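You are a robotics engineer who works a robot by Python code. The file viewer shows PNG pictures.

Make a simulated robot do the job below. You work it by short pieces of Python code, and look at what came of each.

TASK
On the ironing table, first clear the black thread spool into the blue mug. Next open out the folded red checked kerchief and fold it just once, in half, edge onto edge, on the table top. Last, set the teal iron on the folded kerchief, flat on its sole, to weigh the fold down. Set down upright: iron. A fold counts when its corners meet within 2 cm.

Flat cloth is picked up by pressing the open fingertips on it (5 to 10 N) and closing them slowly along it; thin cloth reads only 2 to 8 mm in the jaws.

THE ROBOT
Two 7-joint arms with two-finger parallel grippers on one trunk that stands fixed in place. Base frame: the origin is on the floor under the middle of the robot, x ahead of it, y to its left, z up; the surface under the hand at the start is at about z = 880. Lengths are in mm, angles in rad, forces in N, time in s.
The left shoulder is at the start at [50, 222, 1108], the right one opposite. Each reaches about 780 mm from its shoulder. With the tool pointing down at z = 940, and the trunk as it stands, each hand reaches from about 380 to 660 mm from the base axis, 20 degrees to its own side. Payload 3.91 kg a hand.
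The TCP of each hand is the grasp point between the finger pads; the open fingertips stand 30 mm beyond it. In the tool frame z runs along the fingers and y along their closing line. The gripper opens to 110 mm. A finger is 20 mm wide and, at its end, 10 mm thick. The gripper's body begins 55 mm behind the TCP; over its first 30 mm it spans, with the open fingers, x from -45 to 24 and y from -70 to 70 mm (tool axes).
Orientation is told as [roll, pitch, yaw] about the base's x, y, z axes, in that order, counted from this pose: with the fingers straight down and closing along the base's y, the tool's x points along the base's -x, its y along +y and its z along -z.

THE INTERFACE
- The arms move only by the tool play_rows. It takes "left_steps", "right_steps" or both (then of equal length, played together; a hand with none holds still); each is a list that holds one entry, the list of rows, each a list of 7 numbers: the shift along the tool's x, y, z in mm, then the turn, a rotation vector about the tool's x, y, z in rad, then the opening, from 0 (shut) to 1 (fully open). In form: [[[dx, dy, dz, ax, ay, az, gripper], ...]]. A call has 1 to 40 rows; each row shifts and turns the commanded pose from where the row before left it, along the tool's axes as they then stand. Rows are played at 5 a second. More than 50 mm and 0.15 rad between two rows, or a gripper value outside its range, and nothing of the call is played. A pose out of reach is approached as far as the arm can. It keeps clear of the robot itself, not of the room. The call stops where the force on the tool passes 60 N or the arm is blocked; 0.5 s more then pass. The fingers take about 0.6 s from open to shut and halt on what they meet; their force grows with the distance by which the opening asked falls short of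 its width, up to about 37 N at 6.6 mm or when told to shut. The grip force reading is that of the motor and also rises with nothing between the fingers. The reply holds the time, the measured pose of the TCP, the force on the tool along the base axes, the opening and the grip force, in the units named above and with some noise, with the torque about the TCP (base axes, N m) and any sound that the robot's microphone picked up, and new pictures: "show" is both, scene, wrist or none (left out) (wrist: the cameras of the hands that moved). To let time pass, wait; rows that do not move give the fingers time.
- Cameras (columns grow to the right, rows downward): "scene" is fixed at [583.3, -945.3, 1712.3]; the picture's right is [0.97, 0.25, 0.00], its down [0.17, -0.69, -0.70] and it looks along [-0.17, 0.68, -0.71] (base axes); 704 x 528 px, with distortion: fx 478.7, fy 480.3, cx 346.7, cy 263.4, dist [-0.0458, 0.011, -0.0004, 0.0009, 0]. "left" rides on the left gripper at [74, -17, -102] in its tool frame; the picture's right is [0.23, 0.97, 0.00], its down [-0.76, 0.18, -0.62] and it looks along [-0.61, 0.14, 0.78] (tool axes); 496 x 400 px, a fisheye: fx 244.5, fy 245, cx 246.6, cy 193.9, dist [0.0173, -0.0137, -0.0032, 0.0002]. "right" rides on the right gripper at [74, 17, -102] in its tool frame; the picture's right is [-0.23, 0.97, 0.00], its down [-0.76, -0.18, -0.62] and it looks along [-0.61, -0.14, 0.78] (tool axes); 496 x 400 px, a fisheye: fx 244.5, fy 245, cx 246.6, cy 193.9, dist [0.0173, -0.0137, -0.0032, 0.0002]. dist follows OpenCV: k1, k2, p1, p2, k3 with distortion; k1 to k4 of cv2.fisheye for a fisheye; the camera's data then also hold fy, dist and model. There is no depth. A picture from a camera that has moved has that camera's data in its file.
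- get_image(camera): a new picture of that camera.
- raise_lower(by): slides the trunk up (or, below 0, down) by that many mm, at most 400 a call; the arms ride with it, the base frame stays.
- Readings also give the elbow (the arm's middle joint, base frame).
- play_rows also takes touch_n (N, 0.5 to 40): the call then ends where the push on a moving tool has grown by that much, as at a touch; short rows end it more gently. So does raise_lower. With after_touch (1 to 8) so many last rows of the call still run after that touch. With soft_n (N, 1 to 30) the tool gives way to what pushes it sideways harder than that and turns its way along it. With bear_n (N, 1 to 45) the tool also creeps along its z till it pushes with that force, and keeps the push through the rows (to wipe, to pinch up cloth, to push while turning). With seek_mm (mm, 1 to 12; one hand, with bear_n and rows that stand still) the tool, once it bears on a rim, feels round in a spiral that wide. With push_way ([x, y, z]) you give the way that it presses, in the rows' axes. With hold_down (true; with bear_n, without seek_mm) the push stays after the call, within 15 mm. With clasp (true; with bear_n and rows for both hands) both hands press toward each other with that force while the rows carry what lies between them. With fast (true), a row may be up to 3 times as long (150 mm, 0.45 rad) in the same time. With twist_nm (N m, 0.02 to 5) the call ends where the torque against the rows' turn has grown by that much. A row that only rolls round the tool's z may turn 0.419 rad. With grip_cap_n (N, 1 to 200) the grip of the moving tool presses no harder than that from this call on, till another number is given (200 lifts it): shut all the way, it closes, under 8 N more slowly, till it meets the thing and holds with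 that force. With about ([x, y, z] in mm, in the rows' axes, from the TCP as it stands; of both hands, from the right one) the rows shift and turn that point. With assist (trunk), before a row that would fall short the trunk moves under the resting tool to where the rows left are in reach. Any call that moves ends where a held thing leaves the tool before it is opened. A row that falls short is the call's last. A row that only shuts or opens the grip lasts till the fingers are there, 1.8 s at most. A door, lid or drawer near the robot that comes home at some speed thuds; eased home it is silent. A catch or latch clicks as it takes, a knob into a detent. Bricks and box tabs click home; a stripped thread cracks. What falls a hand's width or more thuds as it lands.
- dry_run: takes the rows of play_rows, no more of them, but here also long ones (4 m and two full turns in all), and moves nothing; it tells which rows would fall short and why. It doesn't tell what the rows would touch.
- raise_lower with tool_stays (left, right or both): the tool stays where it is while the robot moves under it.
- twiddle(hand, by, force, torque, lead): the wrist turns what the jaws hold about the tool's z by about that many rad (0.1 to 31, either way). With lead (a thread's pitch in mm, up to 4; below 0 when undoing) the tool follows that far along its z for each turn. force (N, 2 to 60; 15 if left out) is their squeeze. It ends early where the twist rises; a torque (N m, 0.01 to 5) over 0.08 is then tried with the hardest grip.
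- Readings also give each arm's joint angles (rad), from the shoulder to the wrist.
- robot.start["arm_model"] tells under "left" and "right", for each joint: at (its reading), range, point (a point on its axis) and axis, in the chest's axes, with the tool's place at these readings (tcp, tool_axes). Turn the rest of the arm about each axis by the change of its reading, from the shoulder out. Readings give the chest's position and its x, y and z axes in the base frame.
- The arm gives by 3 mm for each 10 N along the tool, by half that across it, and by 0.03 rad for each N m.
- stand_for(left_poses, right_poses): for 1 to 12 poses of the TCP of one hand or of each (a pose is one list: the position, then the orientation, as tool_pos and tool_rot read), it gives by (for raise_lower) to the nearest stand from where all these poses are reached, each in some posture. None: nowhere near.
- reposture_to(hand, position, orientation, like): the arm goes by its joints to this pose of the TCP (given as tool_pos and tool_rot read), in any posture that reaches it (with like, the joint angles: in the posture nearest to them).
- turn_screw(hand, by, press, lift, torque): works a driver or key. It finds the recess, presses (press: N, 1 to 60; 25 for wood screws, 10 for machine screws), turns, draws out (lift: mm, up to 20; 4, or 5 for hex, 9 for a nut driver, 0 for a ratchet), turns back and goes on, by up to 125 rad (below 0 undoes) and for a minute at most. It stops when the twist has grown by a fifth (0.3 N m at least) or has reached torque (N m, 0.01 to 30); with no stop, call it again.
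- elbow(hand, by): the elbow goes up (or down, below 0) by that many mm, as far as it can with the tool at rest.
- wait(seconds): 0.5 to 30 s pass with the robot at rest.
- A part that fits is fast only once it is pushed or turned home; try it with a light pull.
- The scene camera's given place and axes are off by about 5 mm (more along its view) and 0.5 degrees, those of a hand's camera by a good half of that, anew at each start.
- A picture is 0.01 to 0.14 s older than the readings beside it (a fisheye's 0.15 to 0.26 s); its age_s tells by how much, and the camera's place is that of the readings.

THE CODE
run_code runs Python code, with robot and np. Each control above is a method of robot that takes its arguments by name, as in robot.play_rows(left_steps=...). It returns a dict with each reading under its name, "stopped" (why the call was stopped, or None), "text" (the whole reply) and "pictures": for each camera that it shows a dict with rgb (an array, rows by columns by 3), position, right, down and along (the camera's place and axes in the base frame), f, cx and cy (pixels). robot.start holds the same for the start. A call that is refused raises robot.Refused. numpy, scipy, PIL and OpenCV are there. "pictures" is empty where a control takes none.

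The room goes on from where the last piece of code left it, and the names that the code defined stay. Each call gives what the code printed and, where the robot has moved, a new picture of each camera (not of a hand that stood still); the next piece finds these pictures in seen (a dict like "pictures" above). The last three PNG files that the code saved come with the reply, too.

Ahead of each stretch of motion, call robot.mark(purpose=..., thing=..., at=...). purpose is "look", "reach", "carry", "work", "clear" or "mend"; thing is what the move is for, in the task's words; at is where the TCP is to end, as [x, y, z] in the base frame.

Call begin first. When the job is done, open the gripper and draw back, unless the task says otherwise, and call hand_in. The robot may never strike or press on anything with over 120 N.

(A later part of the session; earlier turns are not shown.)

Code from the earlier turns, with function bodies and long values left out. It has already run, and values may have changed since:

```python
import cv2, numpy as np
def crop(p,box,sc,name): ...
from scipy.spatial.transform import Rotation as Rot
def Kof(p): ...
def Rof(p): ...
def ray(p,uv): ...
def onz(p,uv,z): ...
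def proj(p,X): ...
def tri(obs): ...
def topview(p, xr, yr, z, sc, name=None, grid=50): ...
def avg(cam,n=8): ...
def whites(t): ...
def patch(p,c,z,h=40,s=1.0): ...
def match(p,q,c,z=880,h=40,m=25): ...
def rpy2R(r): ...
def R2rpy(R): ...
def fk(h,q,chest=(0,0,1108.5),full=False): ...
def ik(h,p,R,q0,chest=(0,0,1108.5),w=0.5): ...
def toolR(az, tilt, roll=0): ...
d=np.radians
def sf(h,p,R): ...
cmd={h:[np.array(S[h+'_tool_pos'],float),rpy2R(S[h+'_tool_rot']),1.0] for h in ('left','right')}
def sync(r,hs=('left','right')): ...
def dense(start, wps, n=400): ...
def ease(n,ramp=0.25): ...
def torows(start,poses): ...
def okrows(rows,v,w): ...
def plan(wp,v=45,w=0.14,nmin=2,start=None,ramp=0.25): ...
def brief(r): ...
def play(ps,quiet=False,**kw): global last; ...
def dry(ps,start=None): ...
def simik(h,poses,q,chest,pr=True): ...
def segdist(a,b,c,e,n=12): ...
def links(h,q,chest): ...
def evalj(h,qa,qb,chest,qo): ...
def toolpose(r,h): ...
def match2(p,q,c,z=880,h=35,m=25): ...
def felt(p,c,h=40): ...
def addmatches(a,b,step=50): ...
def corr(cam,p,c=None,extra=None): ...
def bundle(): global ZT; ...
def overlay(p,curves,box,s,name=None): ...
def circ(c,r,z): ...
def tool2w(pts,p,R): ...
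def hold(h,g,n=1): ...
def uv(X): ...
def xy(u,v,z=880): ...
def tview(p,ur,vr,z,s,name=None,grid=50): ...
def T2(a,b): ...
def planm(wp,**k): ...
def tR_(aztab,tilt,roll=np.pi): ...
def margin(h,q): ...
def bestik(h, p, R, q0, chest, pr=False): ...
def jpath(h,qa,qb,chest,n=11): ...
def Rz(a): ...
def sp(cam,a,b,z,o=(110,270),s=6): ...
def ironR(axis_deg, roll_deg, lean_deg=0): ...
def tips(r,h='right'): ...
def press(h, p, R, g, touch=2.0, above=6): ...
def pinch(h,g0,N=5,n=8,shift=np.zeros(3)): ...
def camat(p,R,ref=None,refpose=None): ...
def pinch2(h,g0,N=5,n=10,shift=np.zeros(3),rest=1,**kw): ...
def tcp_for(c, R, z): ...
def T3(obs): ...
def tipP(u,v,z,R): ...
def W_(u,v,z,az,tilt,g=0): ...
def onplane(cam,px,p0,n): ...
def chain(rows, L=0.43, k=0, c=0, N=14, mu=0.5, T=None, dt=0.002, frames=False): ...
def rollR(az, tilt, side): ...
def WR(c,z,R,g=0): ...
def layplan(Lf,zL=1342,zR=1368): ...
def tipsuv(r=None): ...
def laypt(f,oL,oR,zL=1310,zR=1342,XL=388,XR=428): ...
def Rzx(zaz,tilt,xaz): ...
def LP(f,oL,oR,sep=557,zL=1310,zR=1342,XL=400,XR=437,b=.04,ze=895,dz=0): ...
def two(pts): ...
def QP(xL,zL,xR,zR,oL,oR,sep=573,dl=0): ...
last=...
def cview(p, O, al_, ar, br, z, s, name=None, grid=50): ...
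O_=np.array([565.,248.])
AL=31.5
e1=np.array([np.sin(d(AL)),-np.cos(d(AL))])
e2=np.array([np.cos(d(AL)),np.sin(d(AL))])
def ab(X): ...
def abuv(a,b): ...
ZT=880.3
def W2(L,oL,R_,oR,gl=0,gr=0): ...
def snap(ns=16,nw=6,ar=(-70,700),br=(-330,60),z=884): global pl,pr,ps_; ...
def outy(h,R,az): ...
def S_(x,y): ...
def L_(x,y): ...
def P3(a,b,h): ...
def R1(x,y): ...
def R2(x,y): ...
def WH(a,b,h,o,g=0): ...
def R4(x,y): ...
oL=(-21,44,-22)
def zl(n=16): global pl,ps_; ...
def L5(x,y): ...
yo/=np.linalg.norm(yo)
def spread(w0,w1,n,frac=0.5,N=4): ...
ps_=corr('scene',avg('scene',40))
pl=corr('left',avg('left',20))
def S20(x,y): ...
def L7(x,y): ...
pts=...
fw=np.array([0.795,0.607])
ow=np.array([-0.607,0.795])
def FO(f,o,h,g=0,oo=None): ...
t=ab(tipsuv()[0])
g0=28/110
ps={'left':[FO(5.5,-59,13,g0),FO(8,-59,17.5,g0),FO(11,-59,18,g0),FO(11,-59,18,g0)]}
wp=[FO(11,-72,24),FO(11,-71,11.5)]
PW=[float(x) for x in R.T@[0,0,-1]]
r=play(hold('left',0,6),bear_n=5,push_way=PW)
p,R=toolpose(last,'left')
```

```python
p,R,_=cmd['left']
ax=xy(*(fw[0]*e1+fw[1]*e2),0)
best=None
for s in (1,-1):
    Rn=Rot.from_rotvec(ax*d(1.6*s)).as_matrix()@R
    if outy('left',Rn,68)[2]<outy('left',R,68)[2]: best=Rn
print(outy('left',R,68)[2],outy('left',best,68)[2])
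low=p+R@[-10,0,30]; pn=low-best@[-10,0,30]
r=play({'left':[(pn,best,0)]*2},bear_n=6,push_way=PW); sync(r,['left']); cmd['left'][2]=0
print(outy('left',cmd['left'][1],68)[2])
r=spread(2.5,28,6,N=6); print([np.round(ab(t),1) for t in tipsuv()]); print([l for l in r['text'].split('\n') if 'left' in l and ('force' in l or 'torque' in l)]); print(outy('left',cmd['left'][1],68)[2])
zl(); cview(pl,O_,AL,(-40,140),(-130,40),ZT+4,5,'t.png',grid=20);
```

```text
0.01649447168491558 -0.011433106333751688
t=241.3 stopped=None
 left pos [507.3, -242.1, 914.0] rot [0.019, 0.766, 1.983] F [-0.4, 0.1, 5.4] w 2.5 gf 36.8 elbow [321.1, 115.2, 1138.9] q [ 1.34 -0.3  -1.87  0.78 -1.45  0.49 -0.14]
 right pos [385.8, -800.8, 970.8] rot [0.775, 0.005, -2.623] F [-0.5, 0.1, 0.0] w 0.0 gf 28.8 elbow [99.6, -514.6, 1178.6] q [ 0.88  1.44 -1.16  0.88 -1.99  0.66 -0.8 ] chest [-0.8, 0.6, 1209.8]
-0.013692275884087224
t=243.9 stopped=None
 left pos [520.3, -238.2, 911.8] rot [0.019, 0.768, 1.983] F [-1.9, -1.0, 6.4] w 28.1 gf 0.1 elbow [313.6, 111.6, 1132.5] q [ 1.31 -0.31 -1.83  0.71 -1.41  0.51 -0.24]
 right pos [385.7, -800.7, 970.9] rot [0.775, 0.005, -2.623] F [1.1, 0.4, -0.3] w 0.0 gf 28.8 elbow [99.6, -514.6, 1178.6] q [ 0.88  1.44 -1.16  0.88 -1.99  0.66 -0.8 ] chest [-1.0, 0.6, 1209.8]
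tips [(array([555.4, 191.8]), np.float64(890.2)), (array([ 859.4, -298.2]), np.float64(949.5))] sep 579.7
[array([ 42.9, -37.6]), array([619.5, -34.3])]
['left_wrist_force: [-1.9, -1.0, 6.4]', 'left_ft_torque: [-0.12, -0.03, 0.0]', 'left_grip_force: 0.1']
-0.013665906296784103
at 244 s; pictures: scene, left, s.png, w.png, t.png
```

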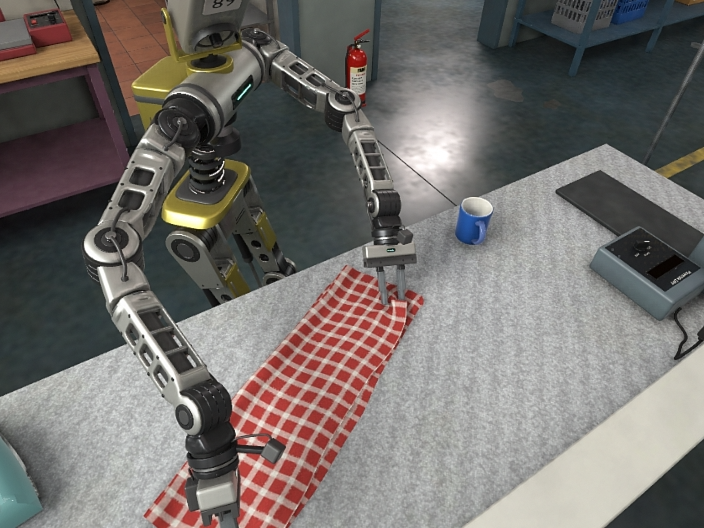

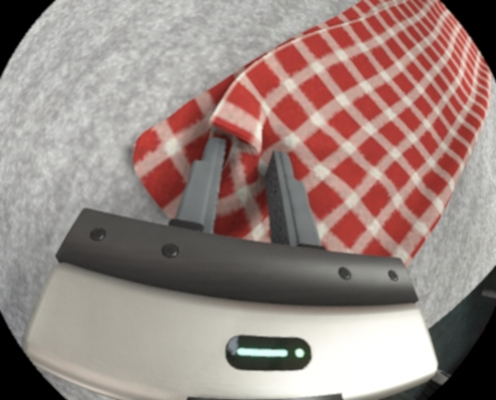

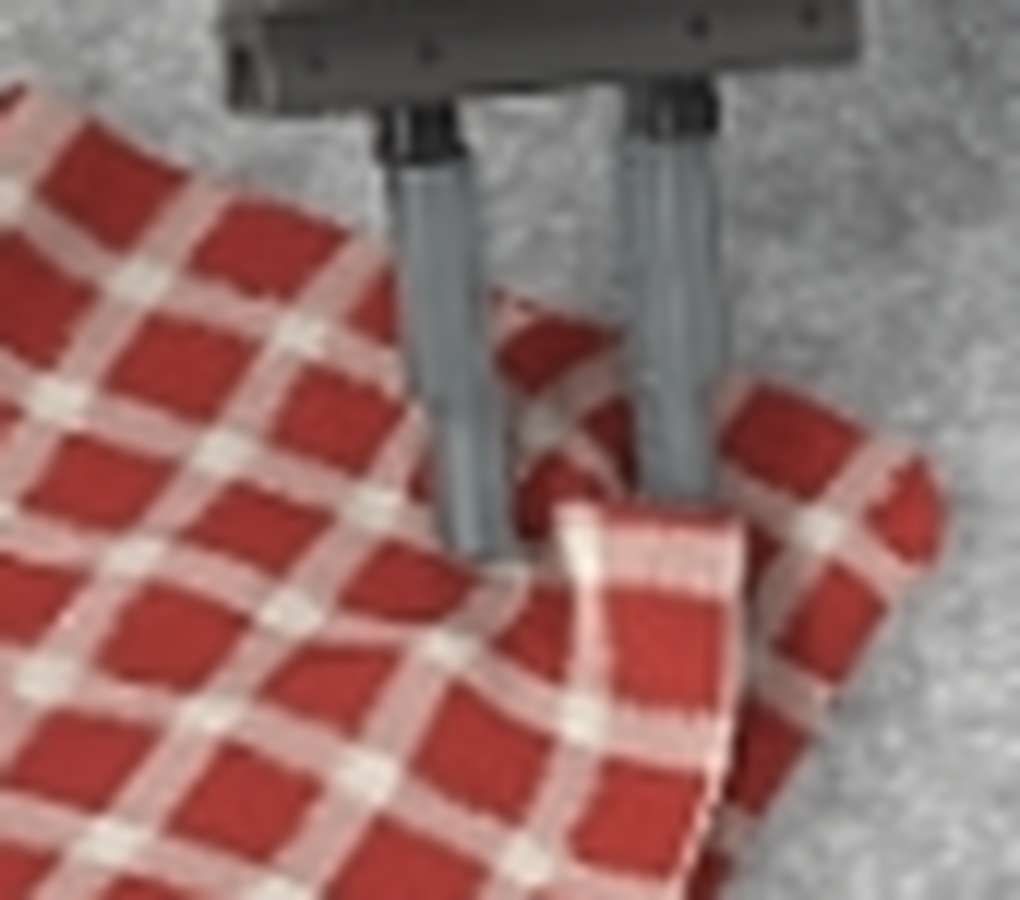

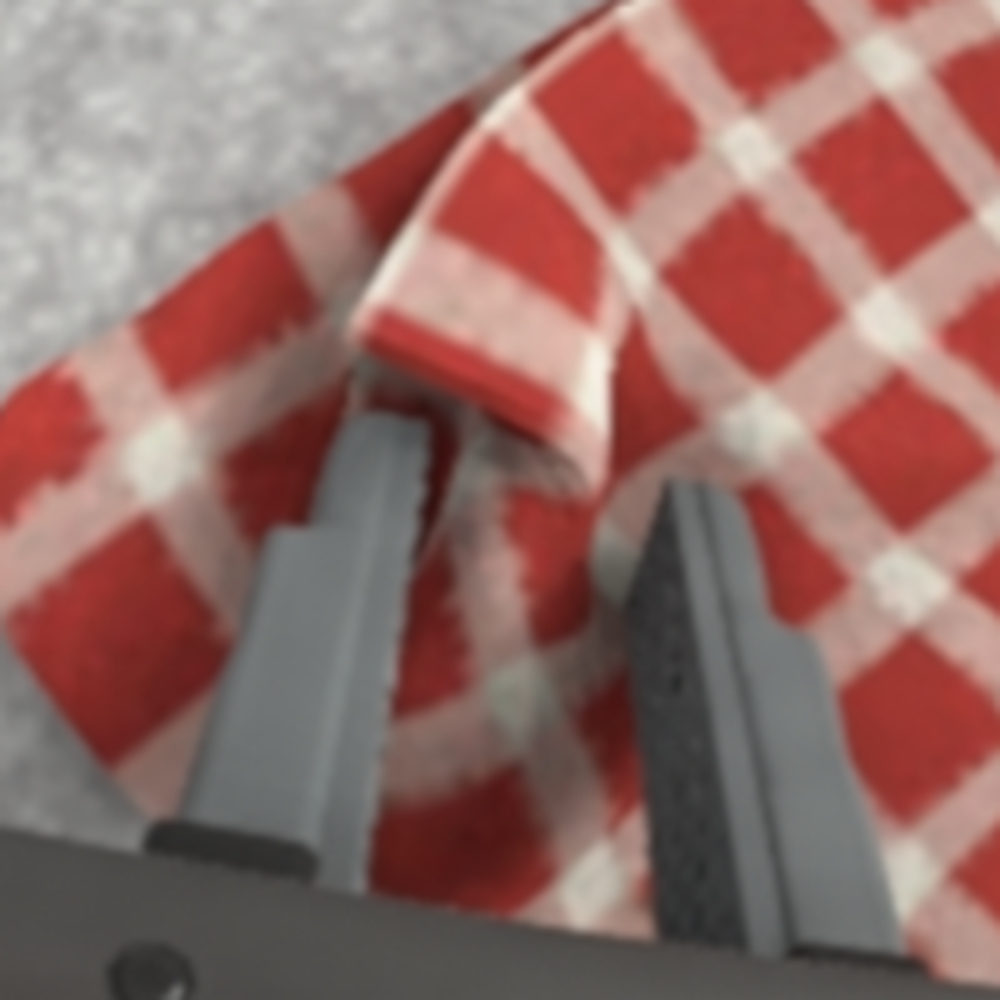

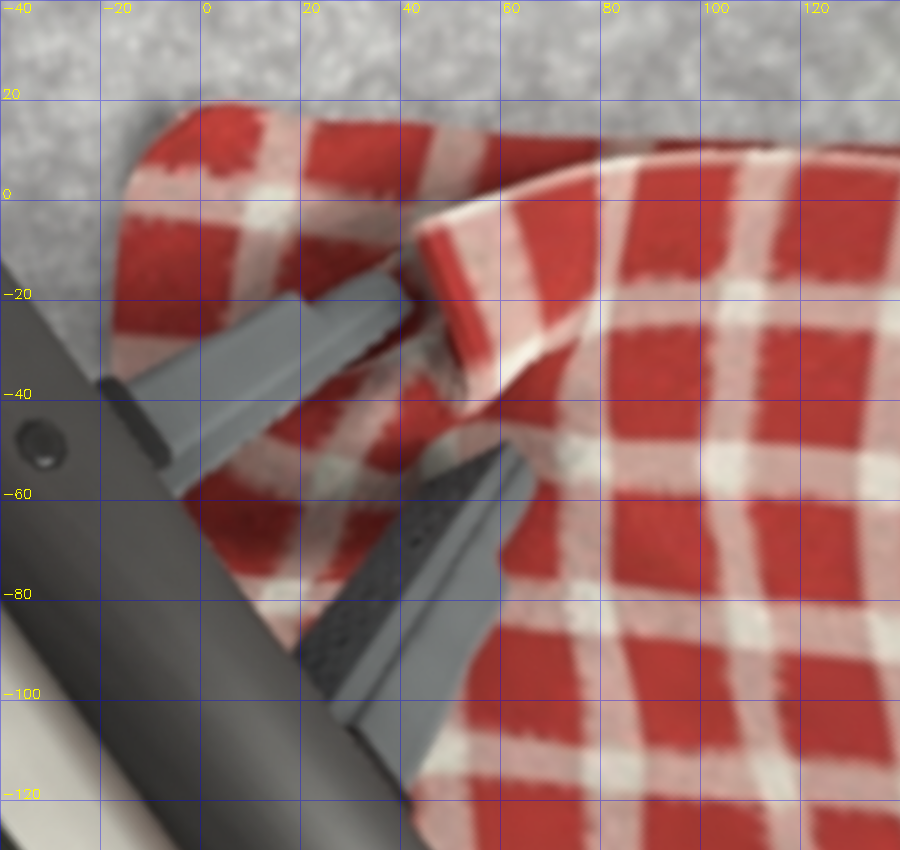

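```python
q=robot.get_image(camera='left'); print([k for k in q.keys()])
print([k for k in last.keys()])
p,R=toolpose(last,'left'); F=np.array(last['left_wrist_force']); T=np.array(last['left_ft_torque'])
yo_=outy('left',R,68); r0=R@[-8,0,29]/1000
A_=np.cross(yo_/1000,F); s=(T-np.cross(r0,F))@A_/(A_@A_); print('centre of pressure, mm outward',s,T-np.cross(r0,F)-s*A_)
pr5=corr('right',avg('right',10))
cview(pr5,O_,AL,(480,680),(-150,30),ZT+6,4,'w.png',grid=20)
cview(ps_,O_,AL,(-70,700),(-330,60),884,1.8,'t.png');
```

```text
['stopped', 'text', 'taken', 'pictures']
['stopped', 'text', 'time', 'left_tool_pos', 'left_tool_rot', 'left_wrist_force', 'left_ft_torque', 'left_width', 'left_grip_force', 'left_joint angles', 'left_elbow', 'right_tool_pos', 'right_tool_rot', 'right_wrist_force', 'right_ft_torque', 'right_width', 'right_grip_force', 'right_joint angles', 'right_elbow', "left joints allow a turn about the tool's z of", 'trunk travel left (down, up)', 'chest position', 'chest axes', 'pictures']
centre of pressure, mm outward 6.111727338239249 [-0.02291355 -0.01064442  0.03184685]
at 244 s; pictures: w.png, t.png
```

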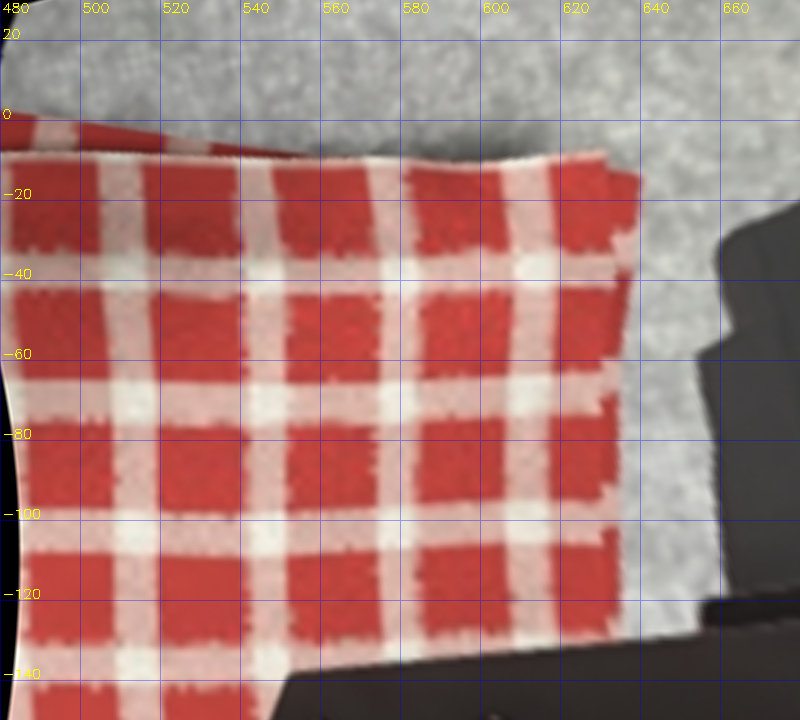

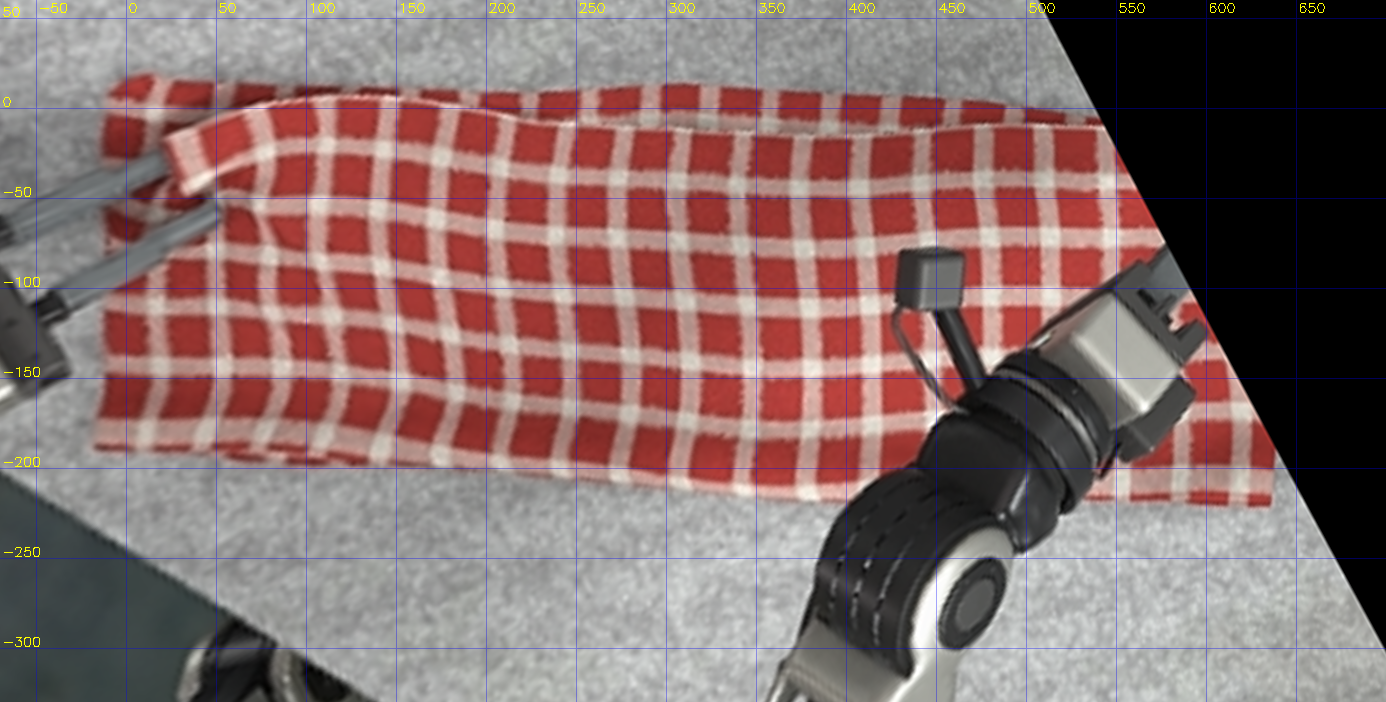

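```python
p,R,_=cmd['left']; cmd['left'][2]=28/110
def rolled(R,target):
    cur=outy('left',R,68)[2]; o=[]
    for s in (1,-1):
        Rn=Rot.from_rotvec(ax*s*abs(cur-target)).as_matrix()@R; o.append((abs(outy('left',Rn,68)[2]-target),s,Rn))
    return min(o,key=lambda x:x[0])[2]
Rn=rolled(R,-0.006); low=p+R@[-10,0,30]; pn=low-Rn@[-10,0,30]
poses=[(pn,Rn,28/110)]
for w in np.linspace(28,52,7)[1:]: poses+=[(pn+yo*0.5*(w-28),Rn,w/110)]*2
r=dry({'left':poses+[(pn+yo*24,Rn,0.6)]})
if 'every row' in r['text']:
    r=play({'left':poses},bear_n=6,push_way=PW); sync(r,['left']); cmd['left'][2]=52/110
    print([np.round(ab(t),1) for t in tipsuv()]); print(outy('left',cmd['left'][1],68)[2])
    p,R=toolpose(last,'left'); F=np.array(last['left_wrist_force']); T=np.array(last['left_ft_torque'])
    yo_=outy('left',R,68); r0=R@[-8,0,29]/1000
    A_=np.cross(yo_/1000,F); s=(T-np.cross(r0,F))@A_/(A_@A_); print('centre of pressure, mm outward',s)
    zl(); cview(pl,O_,AL,(-40,140),(-130,40),ZT+4,5,'t.png',grid=20);
```

```text
14 rows: every row is in reach
t=246.8 stopped=None
 left pos [529.9, -232.8, 910.4] rot [0.002, 0.772, 1.975] F [-1.9, -1.0, 6.7] w 51.4 gf 0.0 elbow [314.6, 114.3, 1132.2] q [ 1.3  -0.31 -1.8   0.66 -1.39  0.52 -0.31]
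 right pos [385.7, -800.7, 970.9] rot [0.775, 0.005, -2.623] F [-0.5, 0.1, -0.4] w 0.0 gf 28.7 elbow [99.6, -514.6, 1178.6] q [ 0.88  1.44 -1.16  0.88 -1.99  0.66 -0.8 ] chest [-0.9, 0.5, 1209.8]
tips [(array([558.5, 202.7]), np.float64(888.9)), (array([ 859.4, -298.2]), np.float64(949.5))] sep 587.4
[array([ 35.2, -29.2]), array([619.5, -34.3])]
-0.0014330329731261915
centre of pressure, mm outward 21.5622459618344
at 247 s; pictures: scene, left, s.png, w.png, t.png
```

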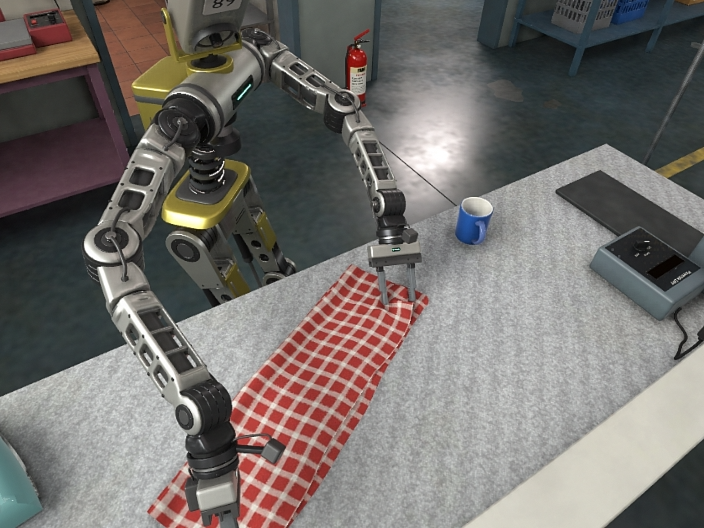

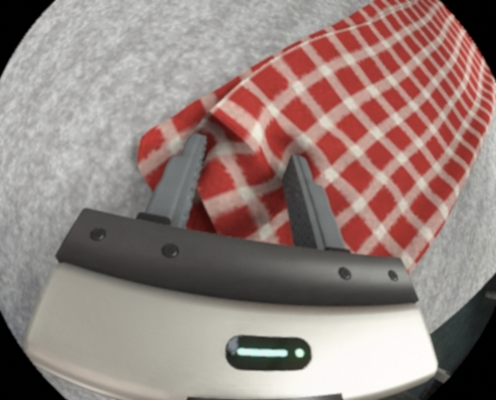

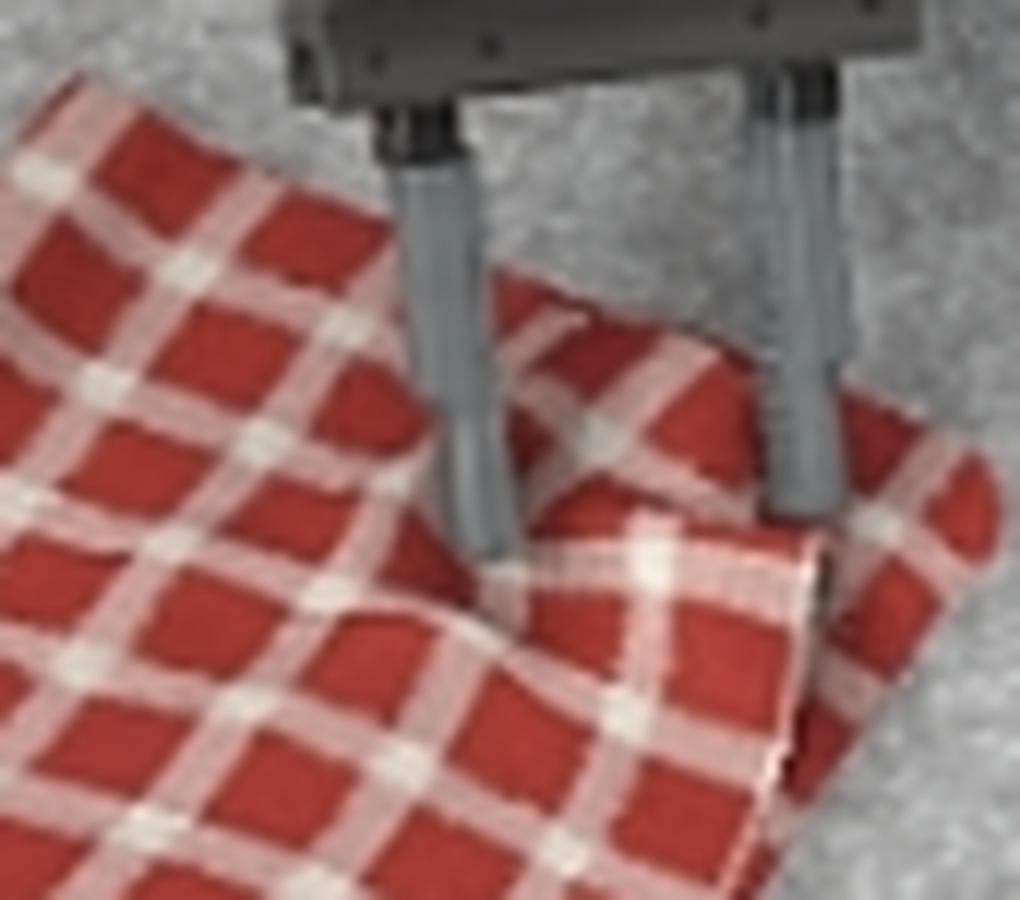

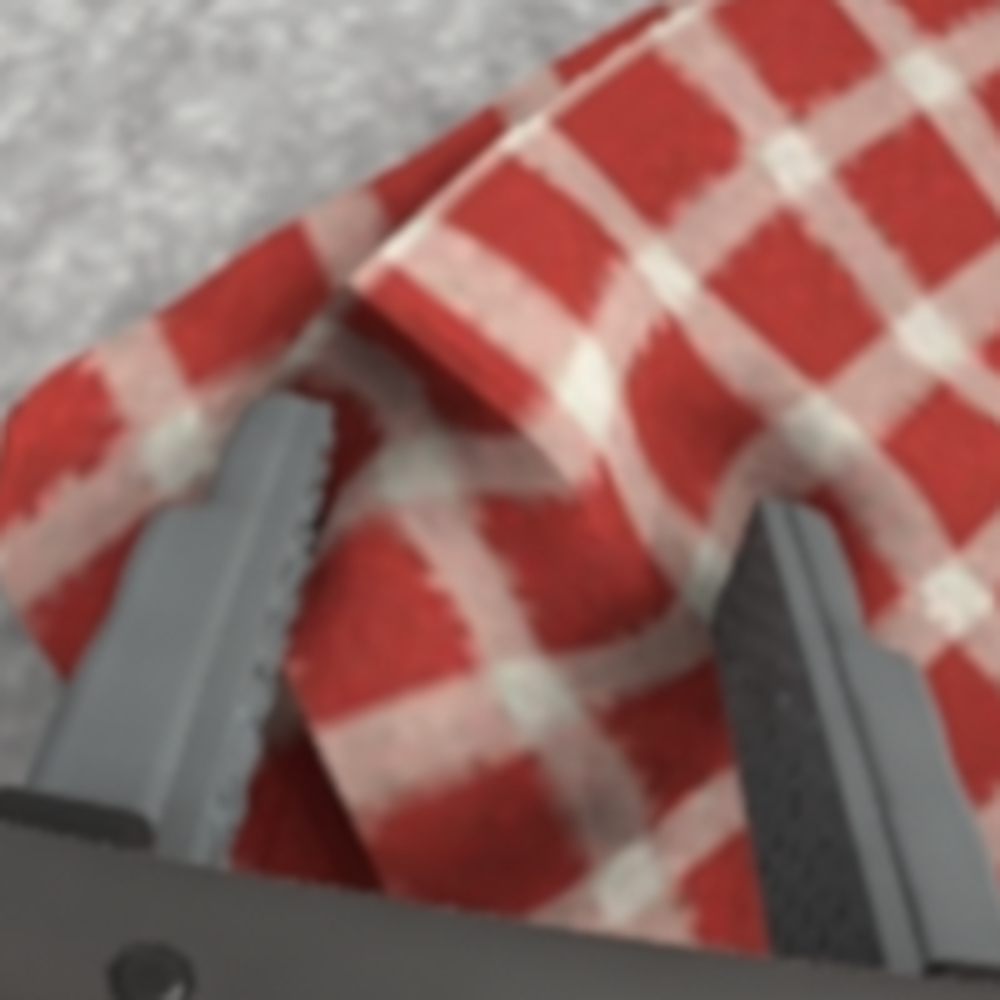

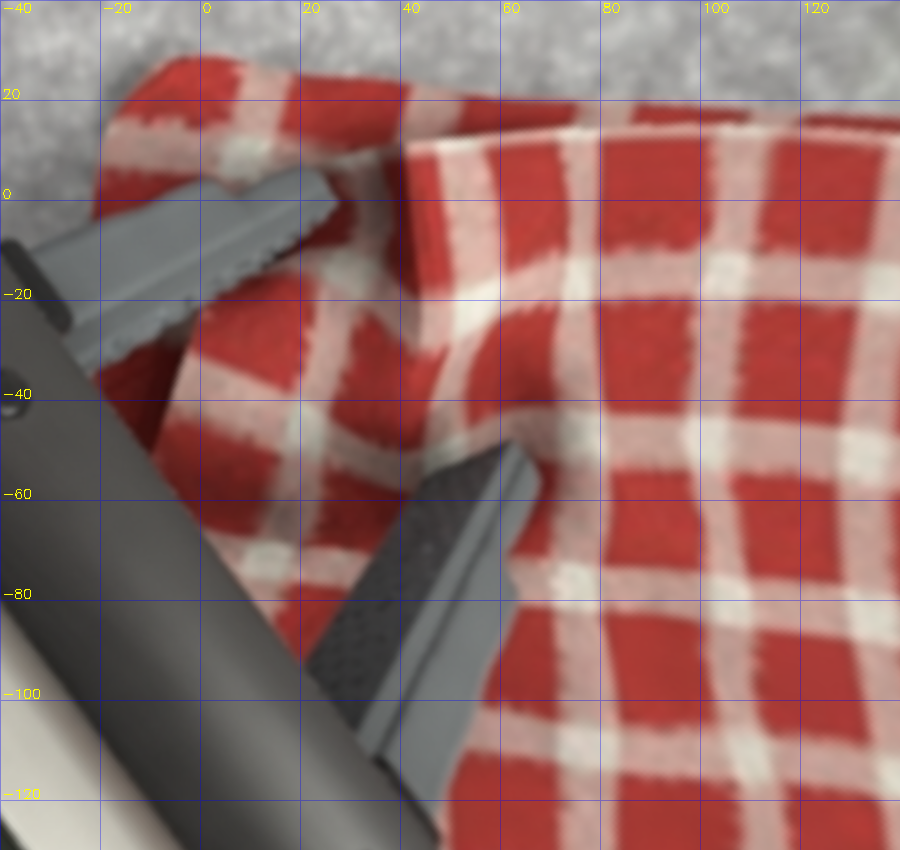

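```python
p,R,_=cmd['left']; W_=51.4
ysg=np.sign(R[:,1]@yo)
lowloc=np.array([-10,ysg*(W_/2+5),30]); low=p+R@lowloc; print('outer low edge',ab(low),low[2]-ZT)
Rn=rolled(R,-0.075); pn=low-Rn@lowloc+[0,0,0.5]
Rm=rolled(R,-0.04); pm=low-Rm@lowloc+[0,0,0.3]
dv=xy(*(-0.74*e1+0.67*e2),0)
poses=[(pm,Rm,52/110),(pn,Rn,52/110),(pn,Rn,52/110),(pn,Rn,52/110)]+[(pn+dv*s,Rn,52/110) for s in np.arange(2.5,23,2.5)]
r=dry({'left':poses})
if 'every row' in r['text']:
    robot.mark(purpose='mend',thing='red checked kerchief: slide the left corner onto its mate',at=[float(x) for x in poses[-1][0]])
    r=play({'left':poses},bear_n=2,push_way=PW); sync(r,['left']); cmd['left'][2]=52/110
    p,R=toolpose(last,'left'); low=p+R@lowloc; print('outer low edge',ab(low),low[2]-ZT)
    ps_=corr('scene',avg('scene',24)); pl=corr('left',avg('left',10))
    crop(ps_,(365,258,450,333),12,'s.png'); crop(pl,(110,55,310,255),5,'w.png'); cview(pl,O_,AL,(-60,120),(-110,60),ZT+4,5,'t.png',grid=20);
```

```text
outer low edge [11.17682729 -8.8140295 ] 1.5848432841048634
13 rows: every row is in reach
t=249.7 stopped=None
 left pos [550.6, -218.7, 911.6] rot [0.106, 0.765, 2.042] F [-0.9, 0.4, 2.2] w 51.8 gf 0.0 elbow [307.5, 99.3, 1121.8] q [ 1.25 -0.36 -1.64  0.44 -1.25  0.65 -0.6 ]
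 right pos [386.0, -800.8, 970.8] rot [0.775, 0.005, -2.623] F [-0.5, 0.4, -0.2] w 0.0 gf 28.7 elbow [99.6, -514.6, 1178.6] q [ 0.88  1.44 -1.16  0.88 -1.99  0.66 -0.8 ] chest [-0.6, 0.5, 1209.8]
outer low edge [-5.98814215  6.17955822] 0.5114984657637933
at 250 s; pictures: scene, left, s.png, w.png, t.png
```

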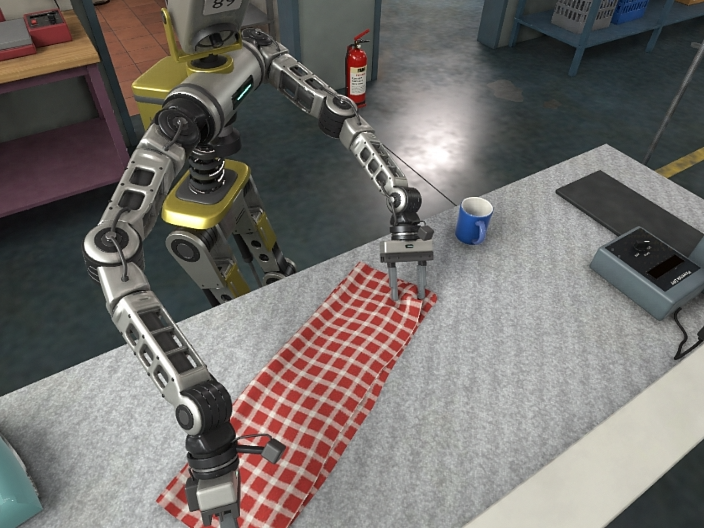

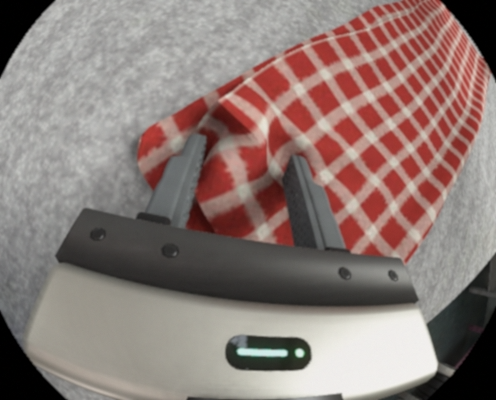

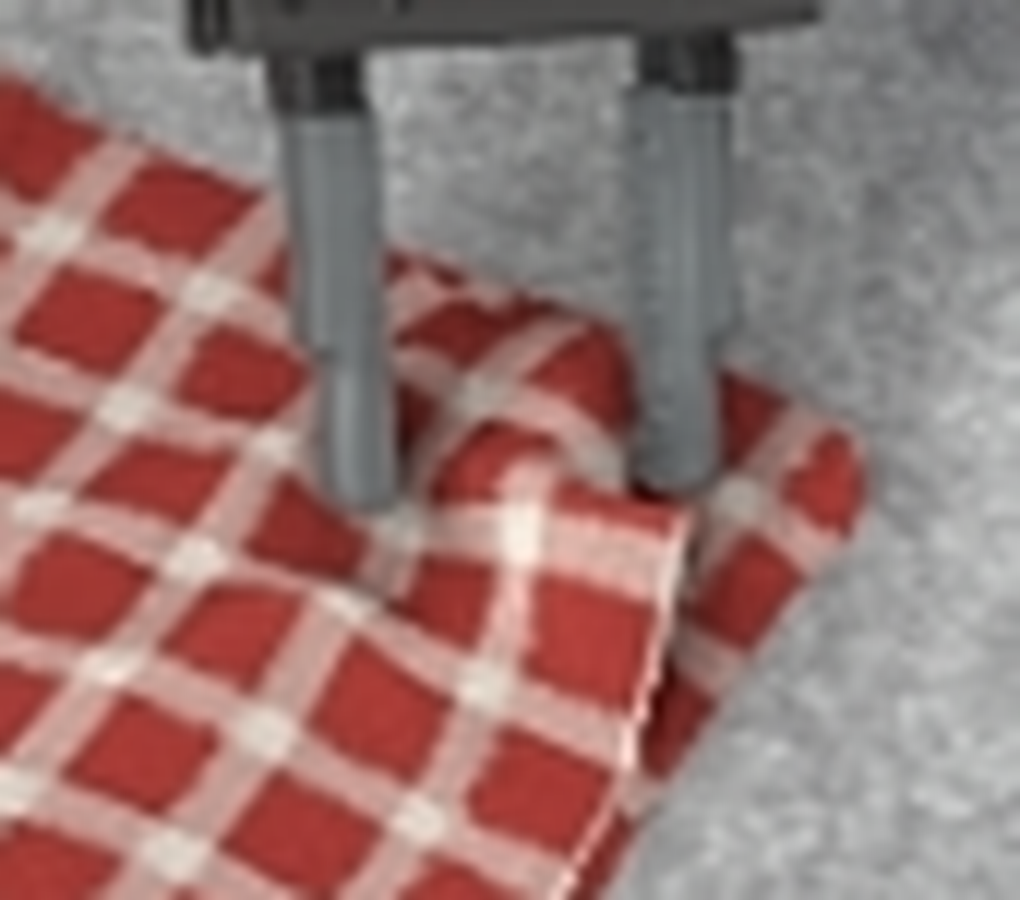

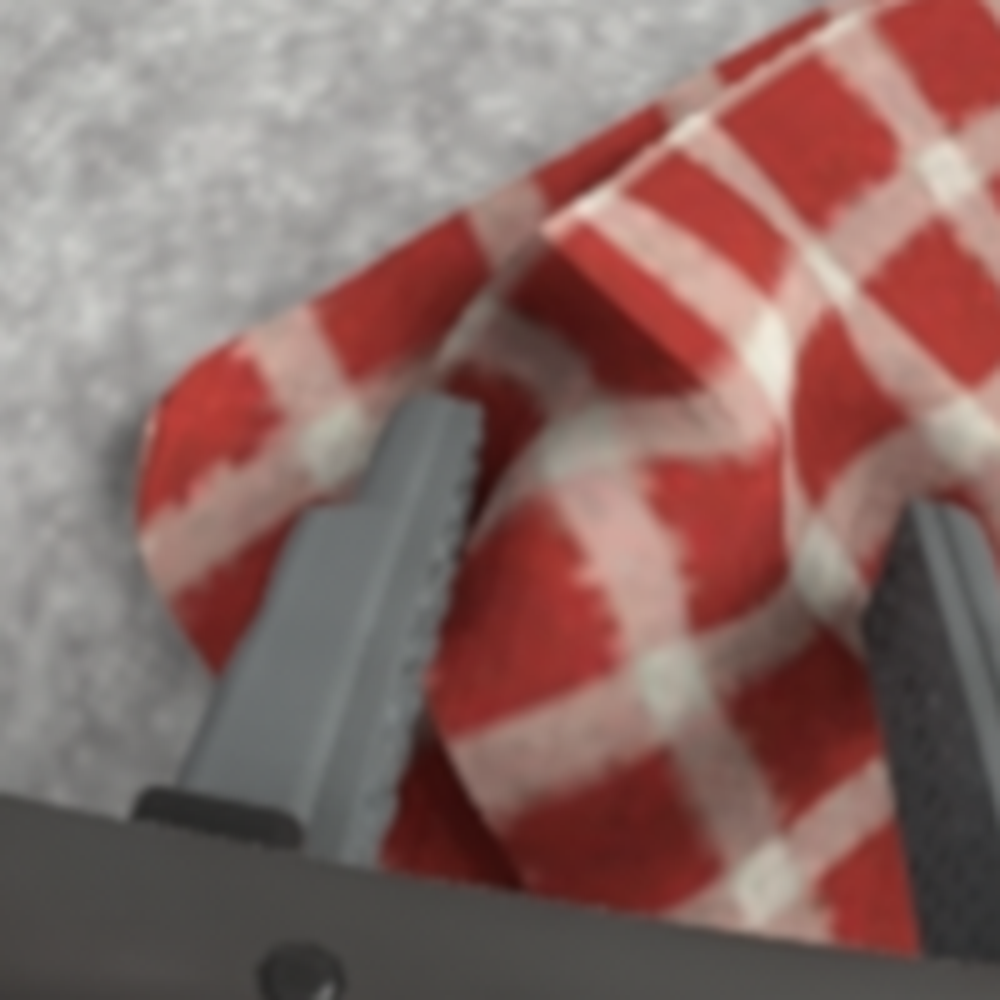

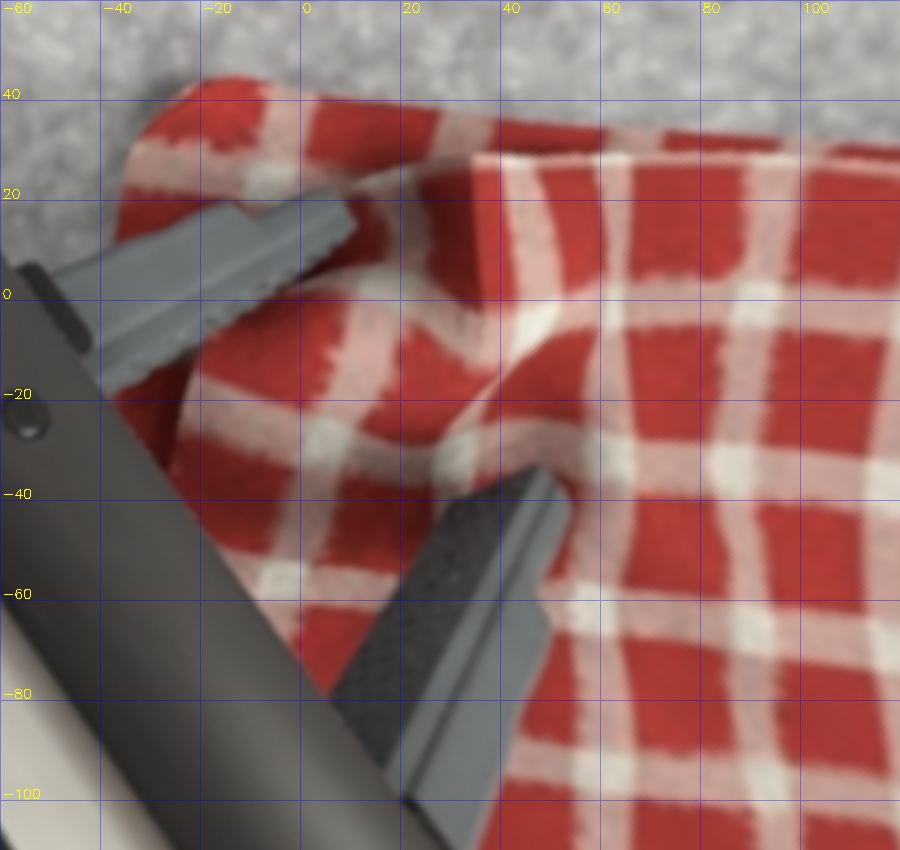

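```python
def cop(r):
    p,R=toolpose(r,'left'); F=np.array(r.get('left_mean force',r['left_wrist_force'])); T=np.array(r['left_ft_torque'])
    y_=outy('left',R,68); r0=R@[-8,0,29]/1000; A_=np.cross(y_/1000,F)
    return round(float((T-np.cross(r0,F))@A_/(A_@A_)),1),round(float(y_[2]),4),np.round(F,1)
p,R,_=cmd['left']; low=p+R@lowloc; print(outy('left',R,68)[2])
poses=[]
for tg in (-0.045,-0.015,0.011):
    Rn=rolled(R,tg); poses.append((low-Rn@lowloc+[0,0,0.3],Rn,52/110))
poses+=[poses[-1]]*5
r=dry({'left':poses+[(poses[-1][0]+yo*14,Rn,0.72)]})
if 'every row' in r['text']:
    r=play({'left':poses},bear_n=9,push_way=PW); sync(r,['left']); cmd['left'][2]=52/110
    print(cop(r))
    ps_=corr('scene',avg('scene',24)); pl=corr('left',avg('left',10))
    crop(ps_,(365,258,450,333),12,'s.png'); cview(pl,O_,AL,(-60,120),(-110,60),ZT+4,5,'t.png',grid=20);
```

```text
-0.076323413992818
9 rows: every row is in reach
t=251.6 stopped=None
 left pos [548.7, -219.3, 909.9] rot [-0.003, 0.772, 1.97] F [-0.2, 0.1, 8.7] w 51.4 gf 0.0 elbow [314.0, 109.2, 1126.2] q [ 1.27 -0.32 -1.74  0.55 -1.34  0.57 -0.47]
 right pos [385.7, -800.6, 970.9] rot [0.775, 0.005, -2.623] F [0.0, 0.2, -0.5] w 0.0 gf 28.5 elbow [99.6, -514.6, 1178.6] q [ 0.88  1.44 -1.16  0.88 -1.99  0.66 -0.8 ] chest [-1.0, 0.7, 1209.8]
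(-28.1, 0.0021, array([-0.1, -0.4,  8.7]))
at 252 s; pictures: scene, left, s.png, t.png
```

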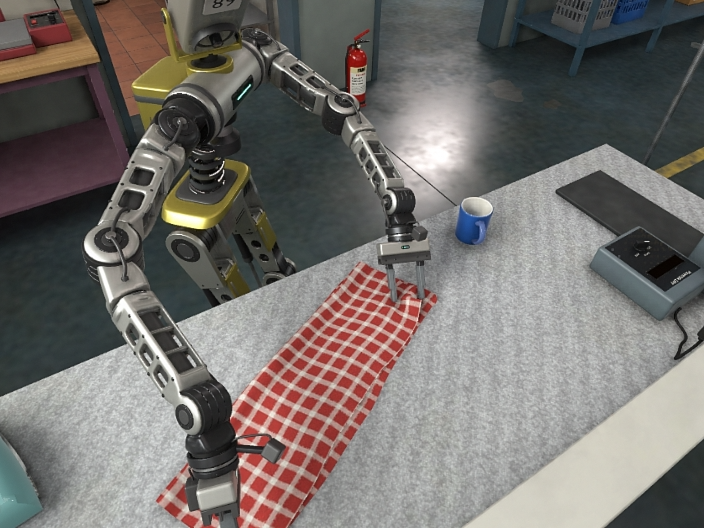

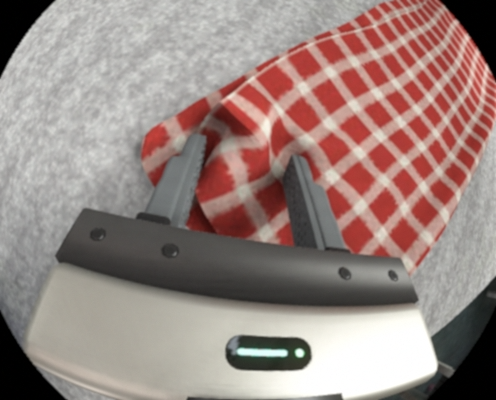

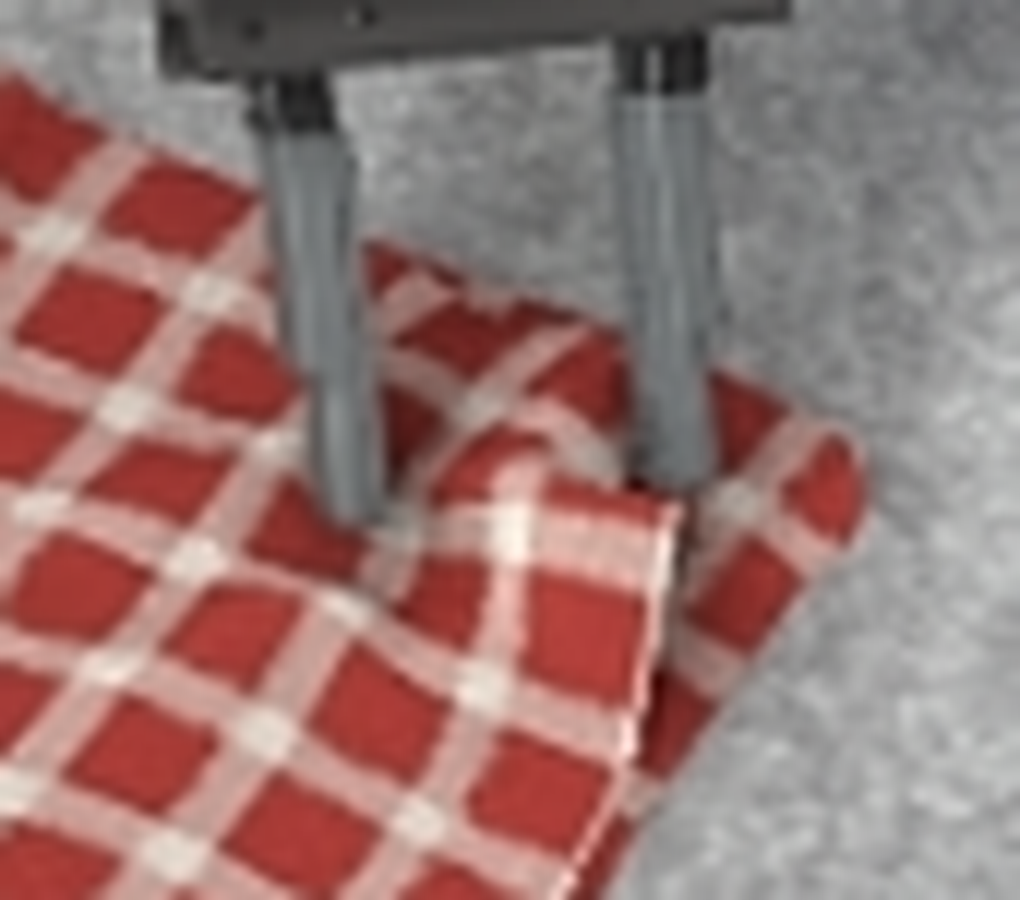

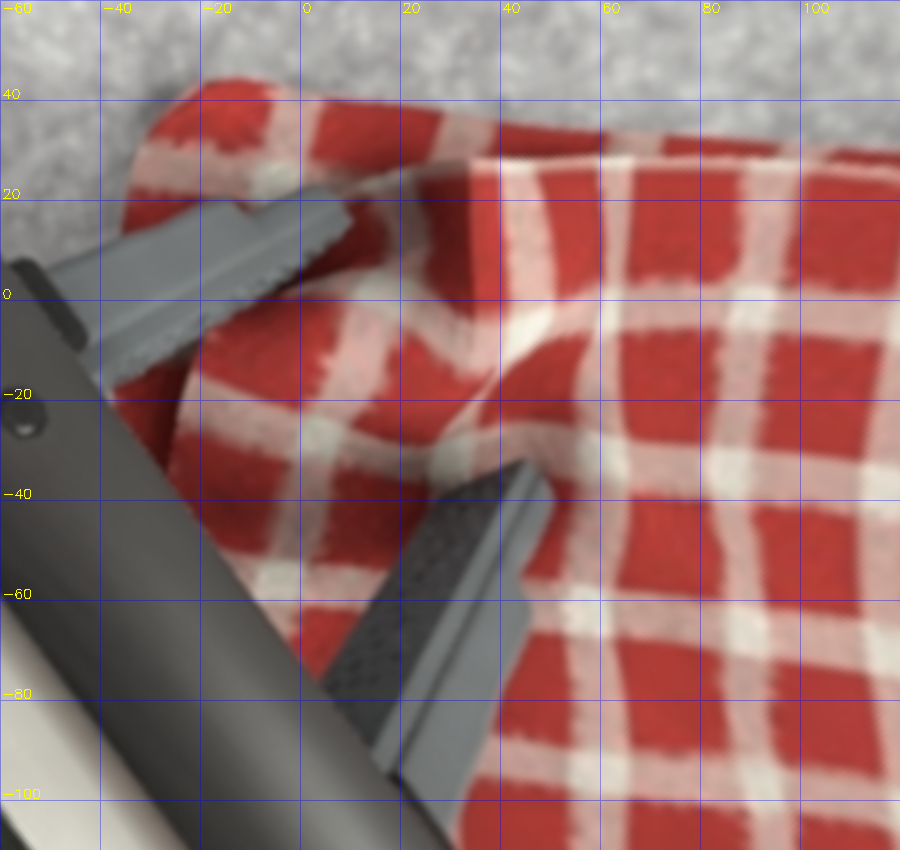

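```python
p,R,_=cmd['left']; cur=outy('left',R,68)[2]
Rn=rolled(R,cur-0.0075); low=p+R@[-10,0,30]; pn=low-Rn@[-10,0,30]
r=play({'left':[(pn,Rn,52/110)]*4},bear_n=9,push_way=PW); sync(r,['left']); cmd['left'][2]=52/110
c=cop(r); print(c)
if -20<c[0]<-2:
    r=spread(52,65,4,N=9); print(cop(r)); print([np.round(ab(t),1) for t in tipsuv()])
ps_=corr('scene',avg('scene',24)); pl=corr('left',avg('left',10))
crop(ps_,(365,258,450,333),12,'s.png'); cview(pl,O_,AL,(-60,120),(-110,60),ZT+4,5,'t.png',grid=20);
```

```text
t=252.6 stopped=None
 left pos [548.8, -219.2, 909.7] rot [0.006, 0.774, 1.978] F [-0.5, -0.9, 8.9] w 51.4 gf 0.4 elbow [315.3, 113.0, 1126.5] q [ 1.27 -0.32 -1.73  0.55 -1.33  0.57 -0.47]
 right pos [385.7, -800.7, 971.0] rot [0.775, 0.005, -2.623] F [-0.2, -0.5, 0.3] w 0.0 gf 28.6 elbow [99.6, -514.6, 1178.6] q [ 0.88  1.44 -1.16  0.88 -1.99  0.66 -0.8 ] chest [-1.0, 0.7, 1209.8]
(-21.2, -0.0043, array([-0.1, -0.4,  8.7]))
at 253 s; pictures: scene, s.png, t.png
```

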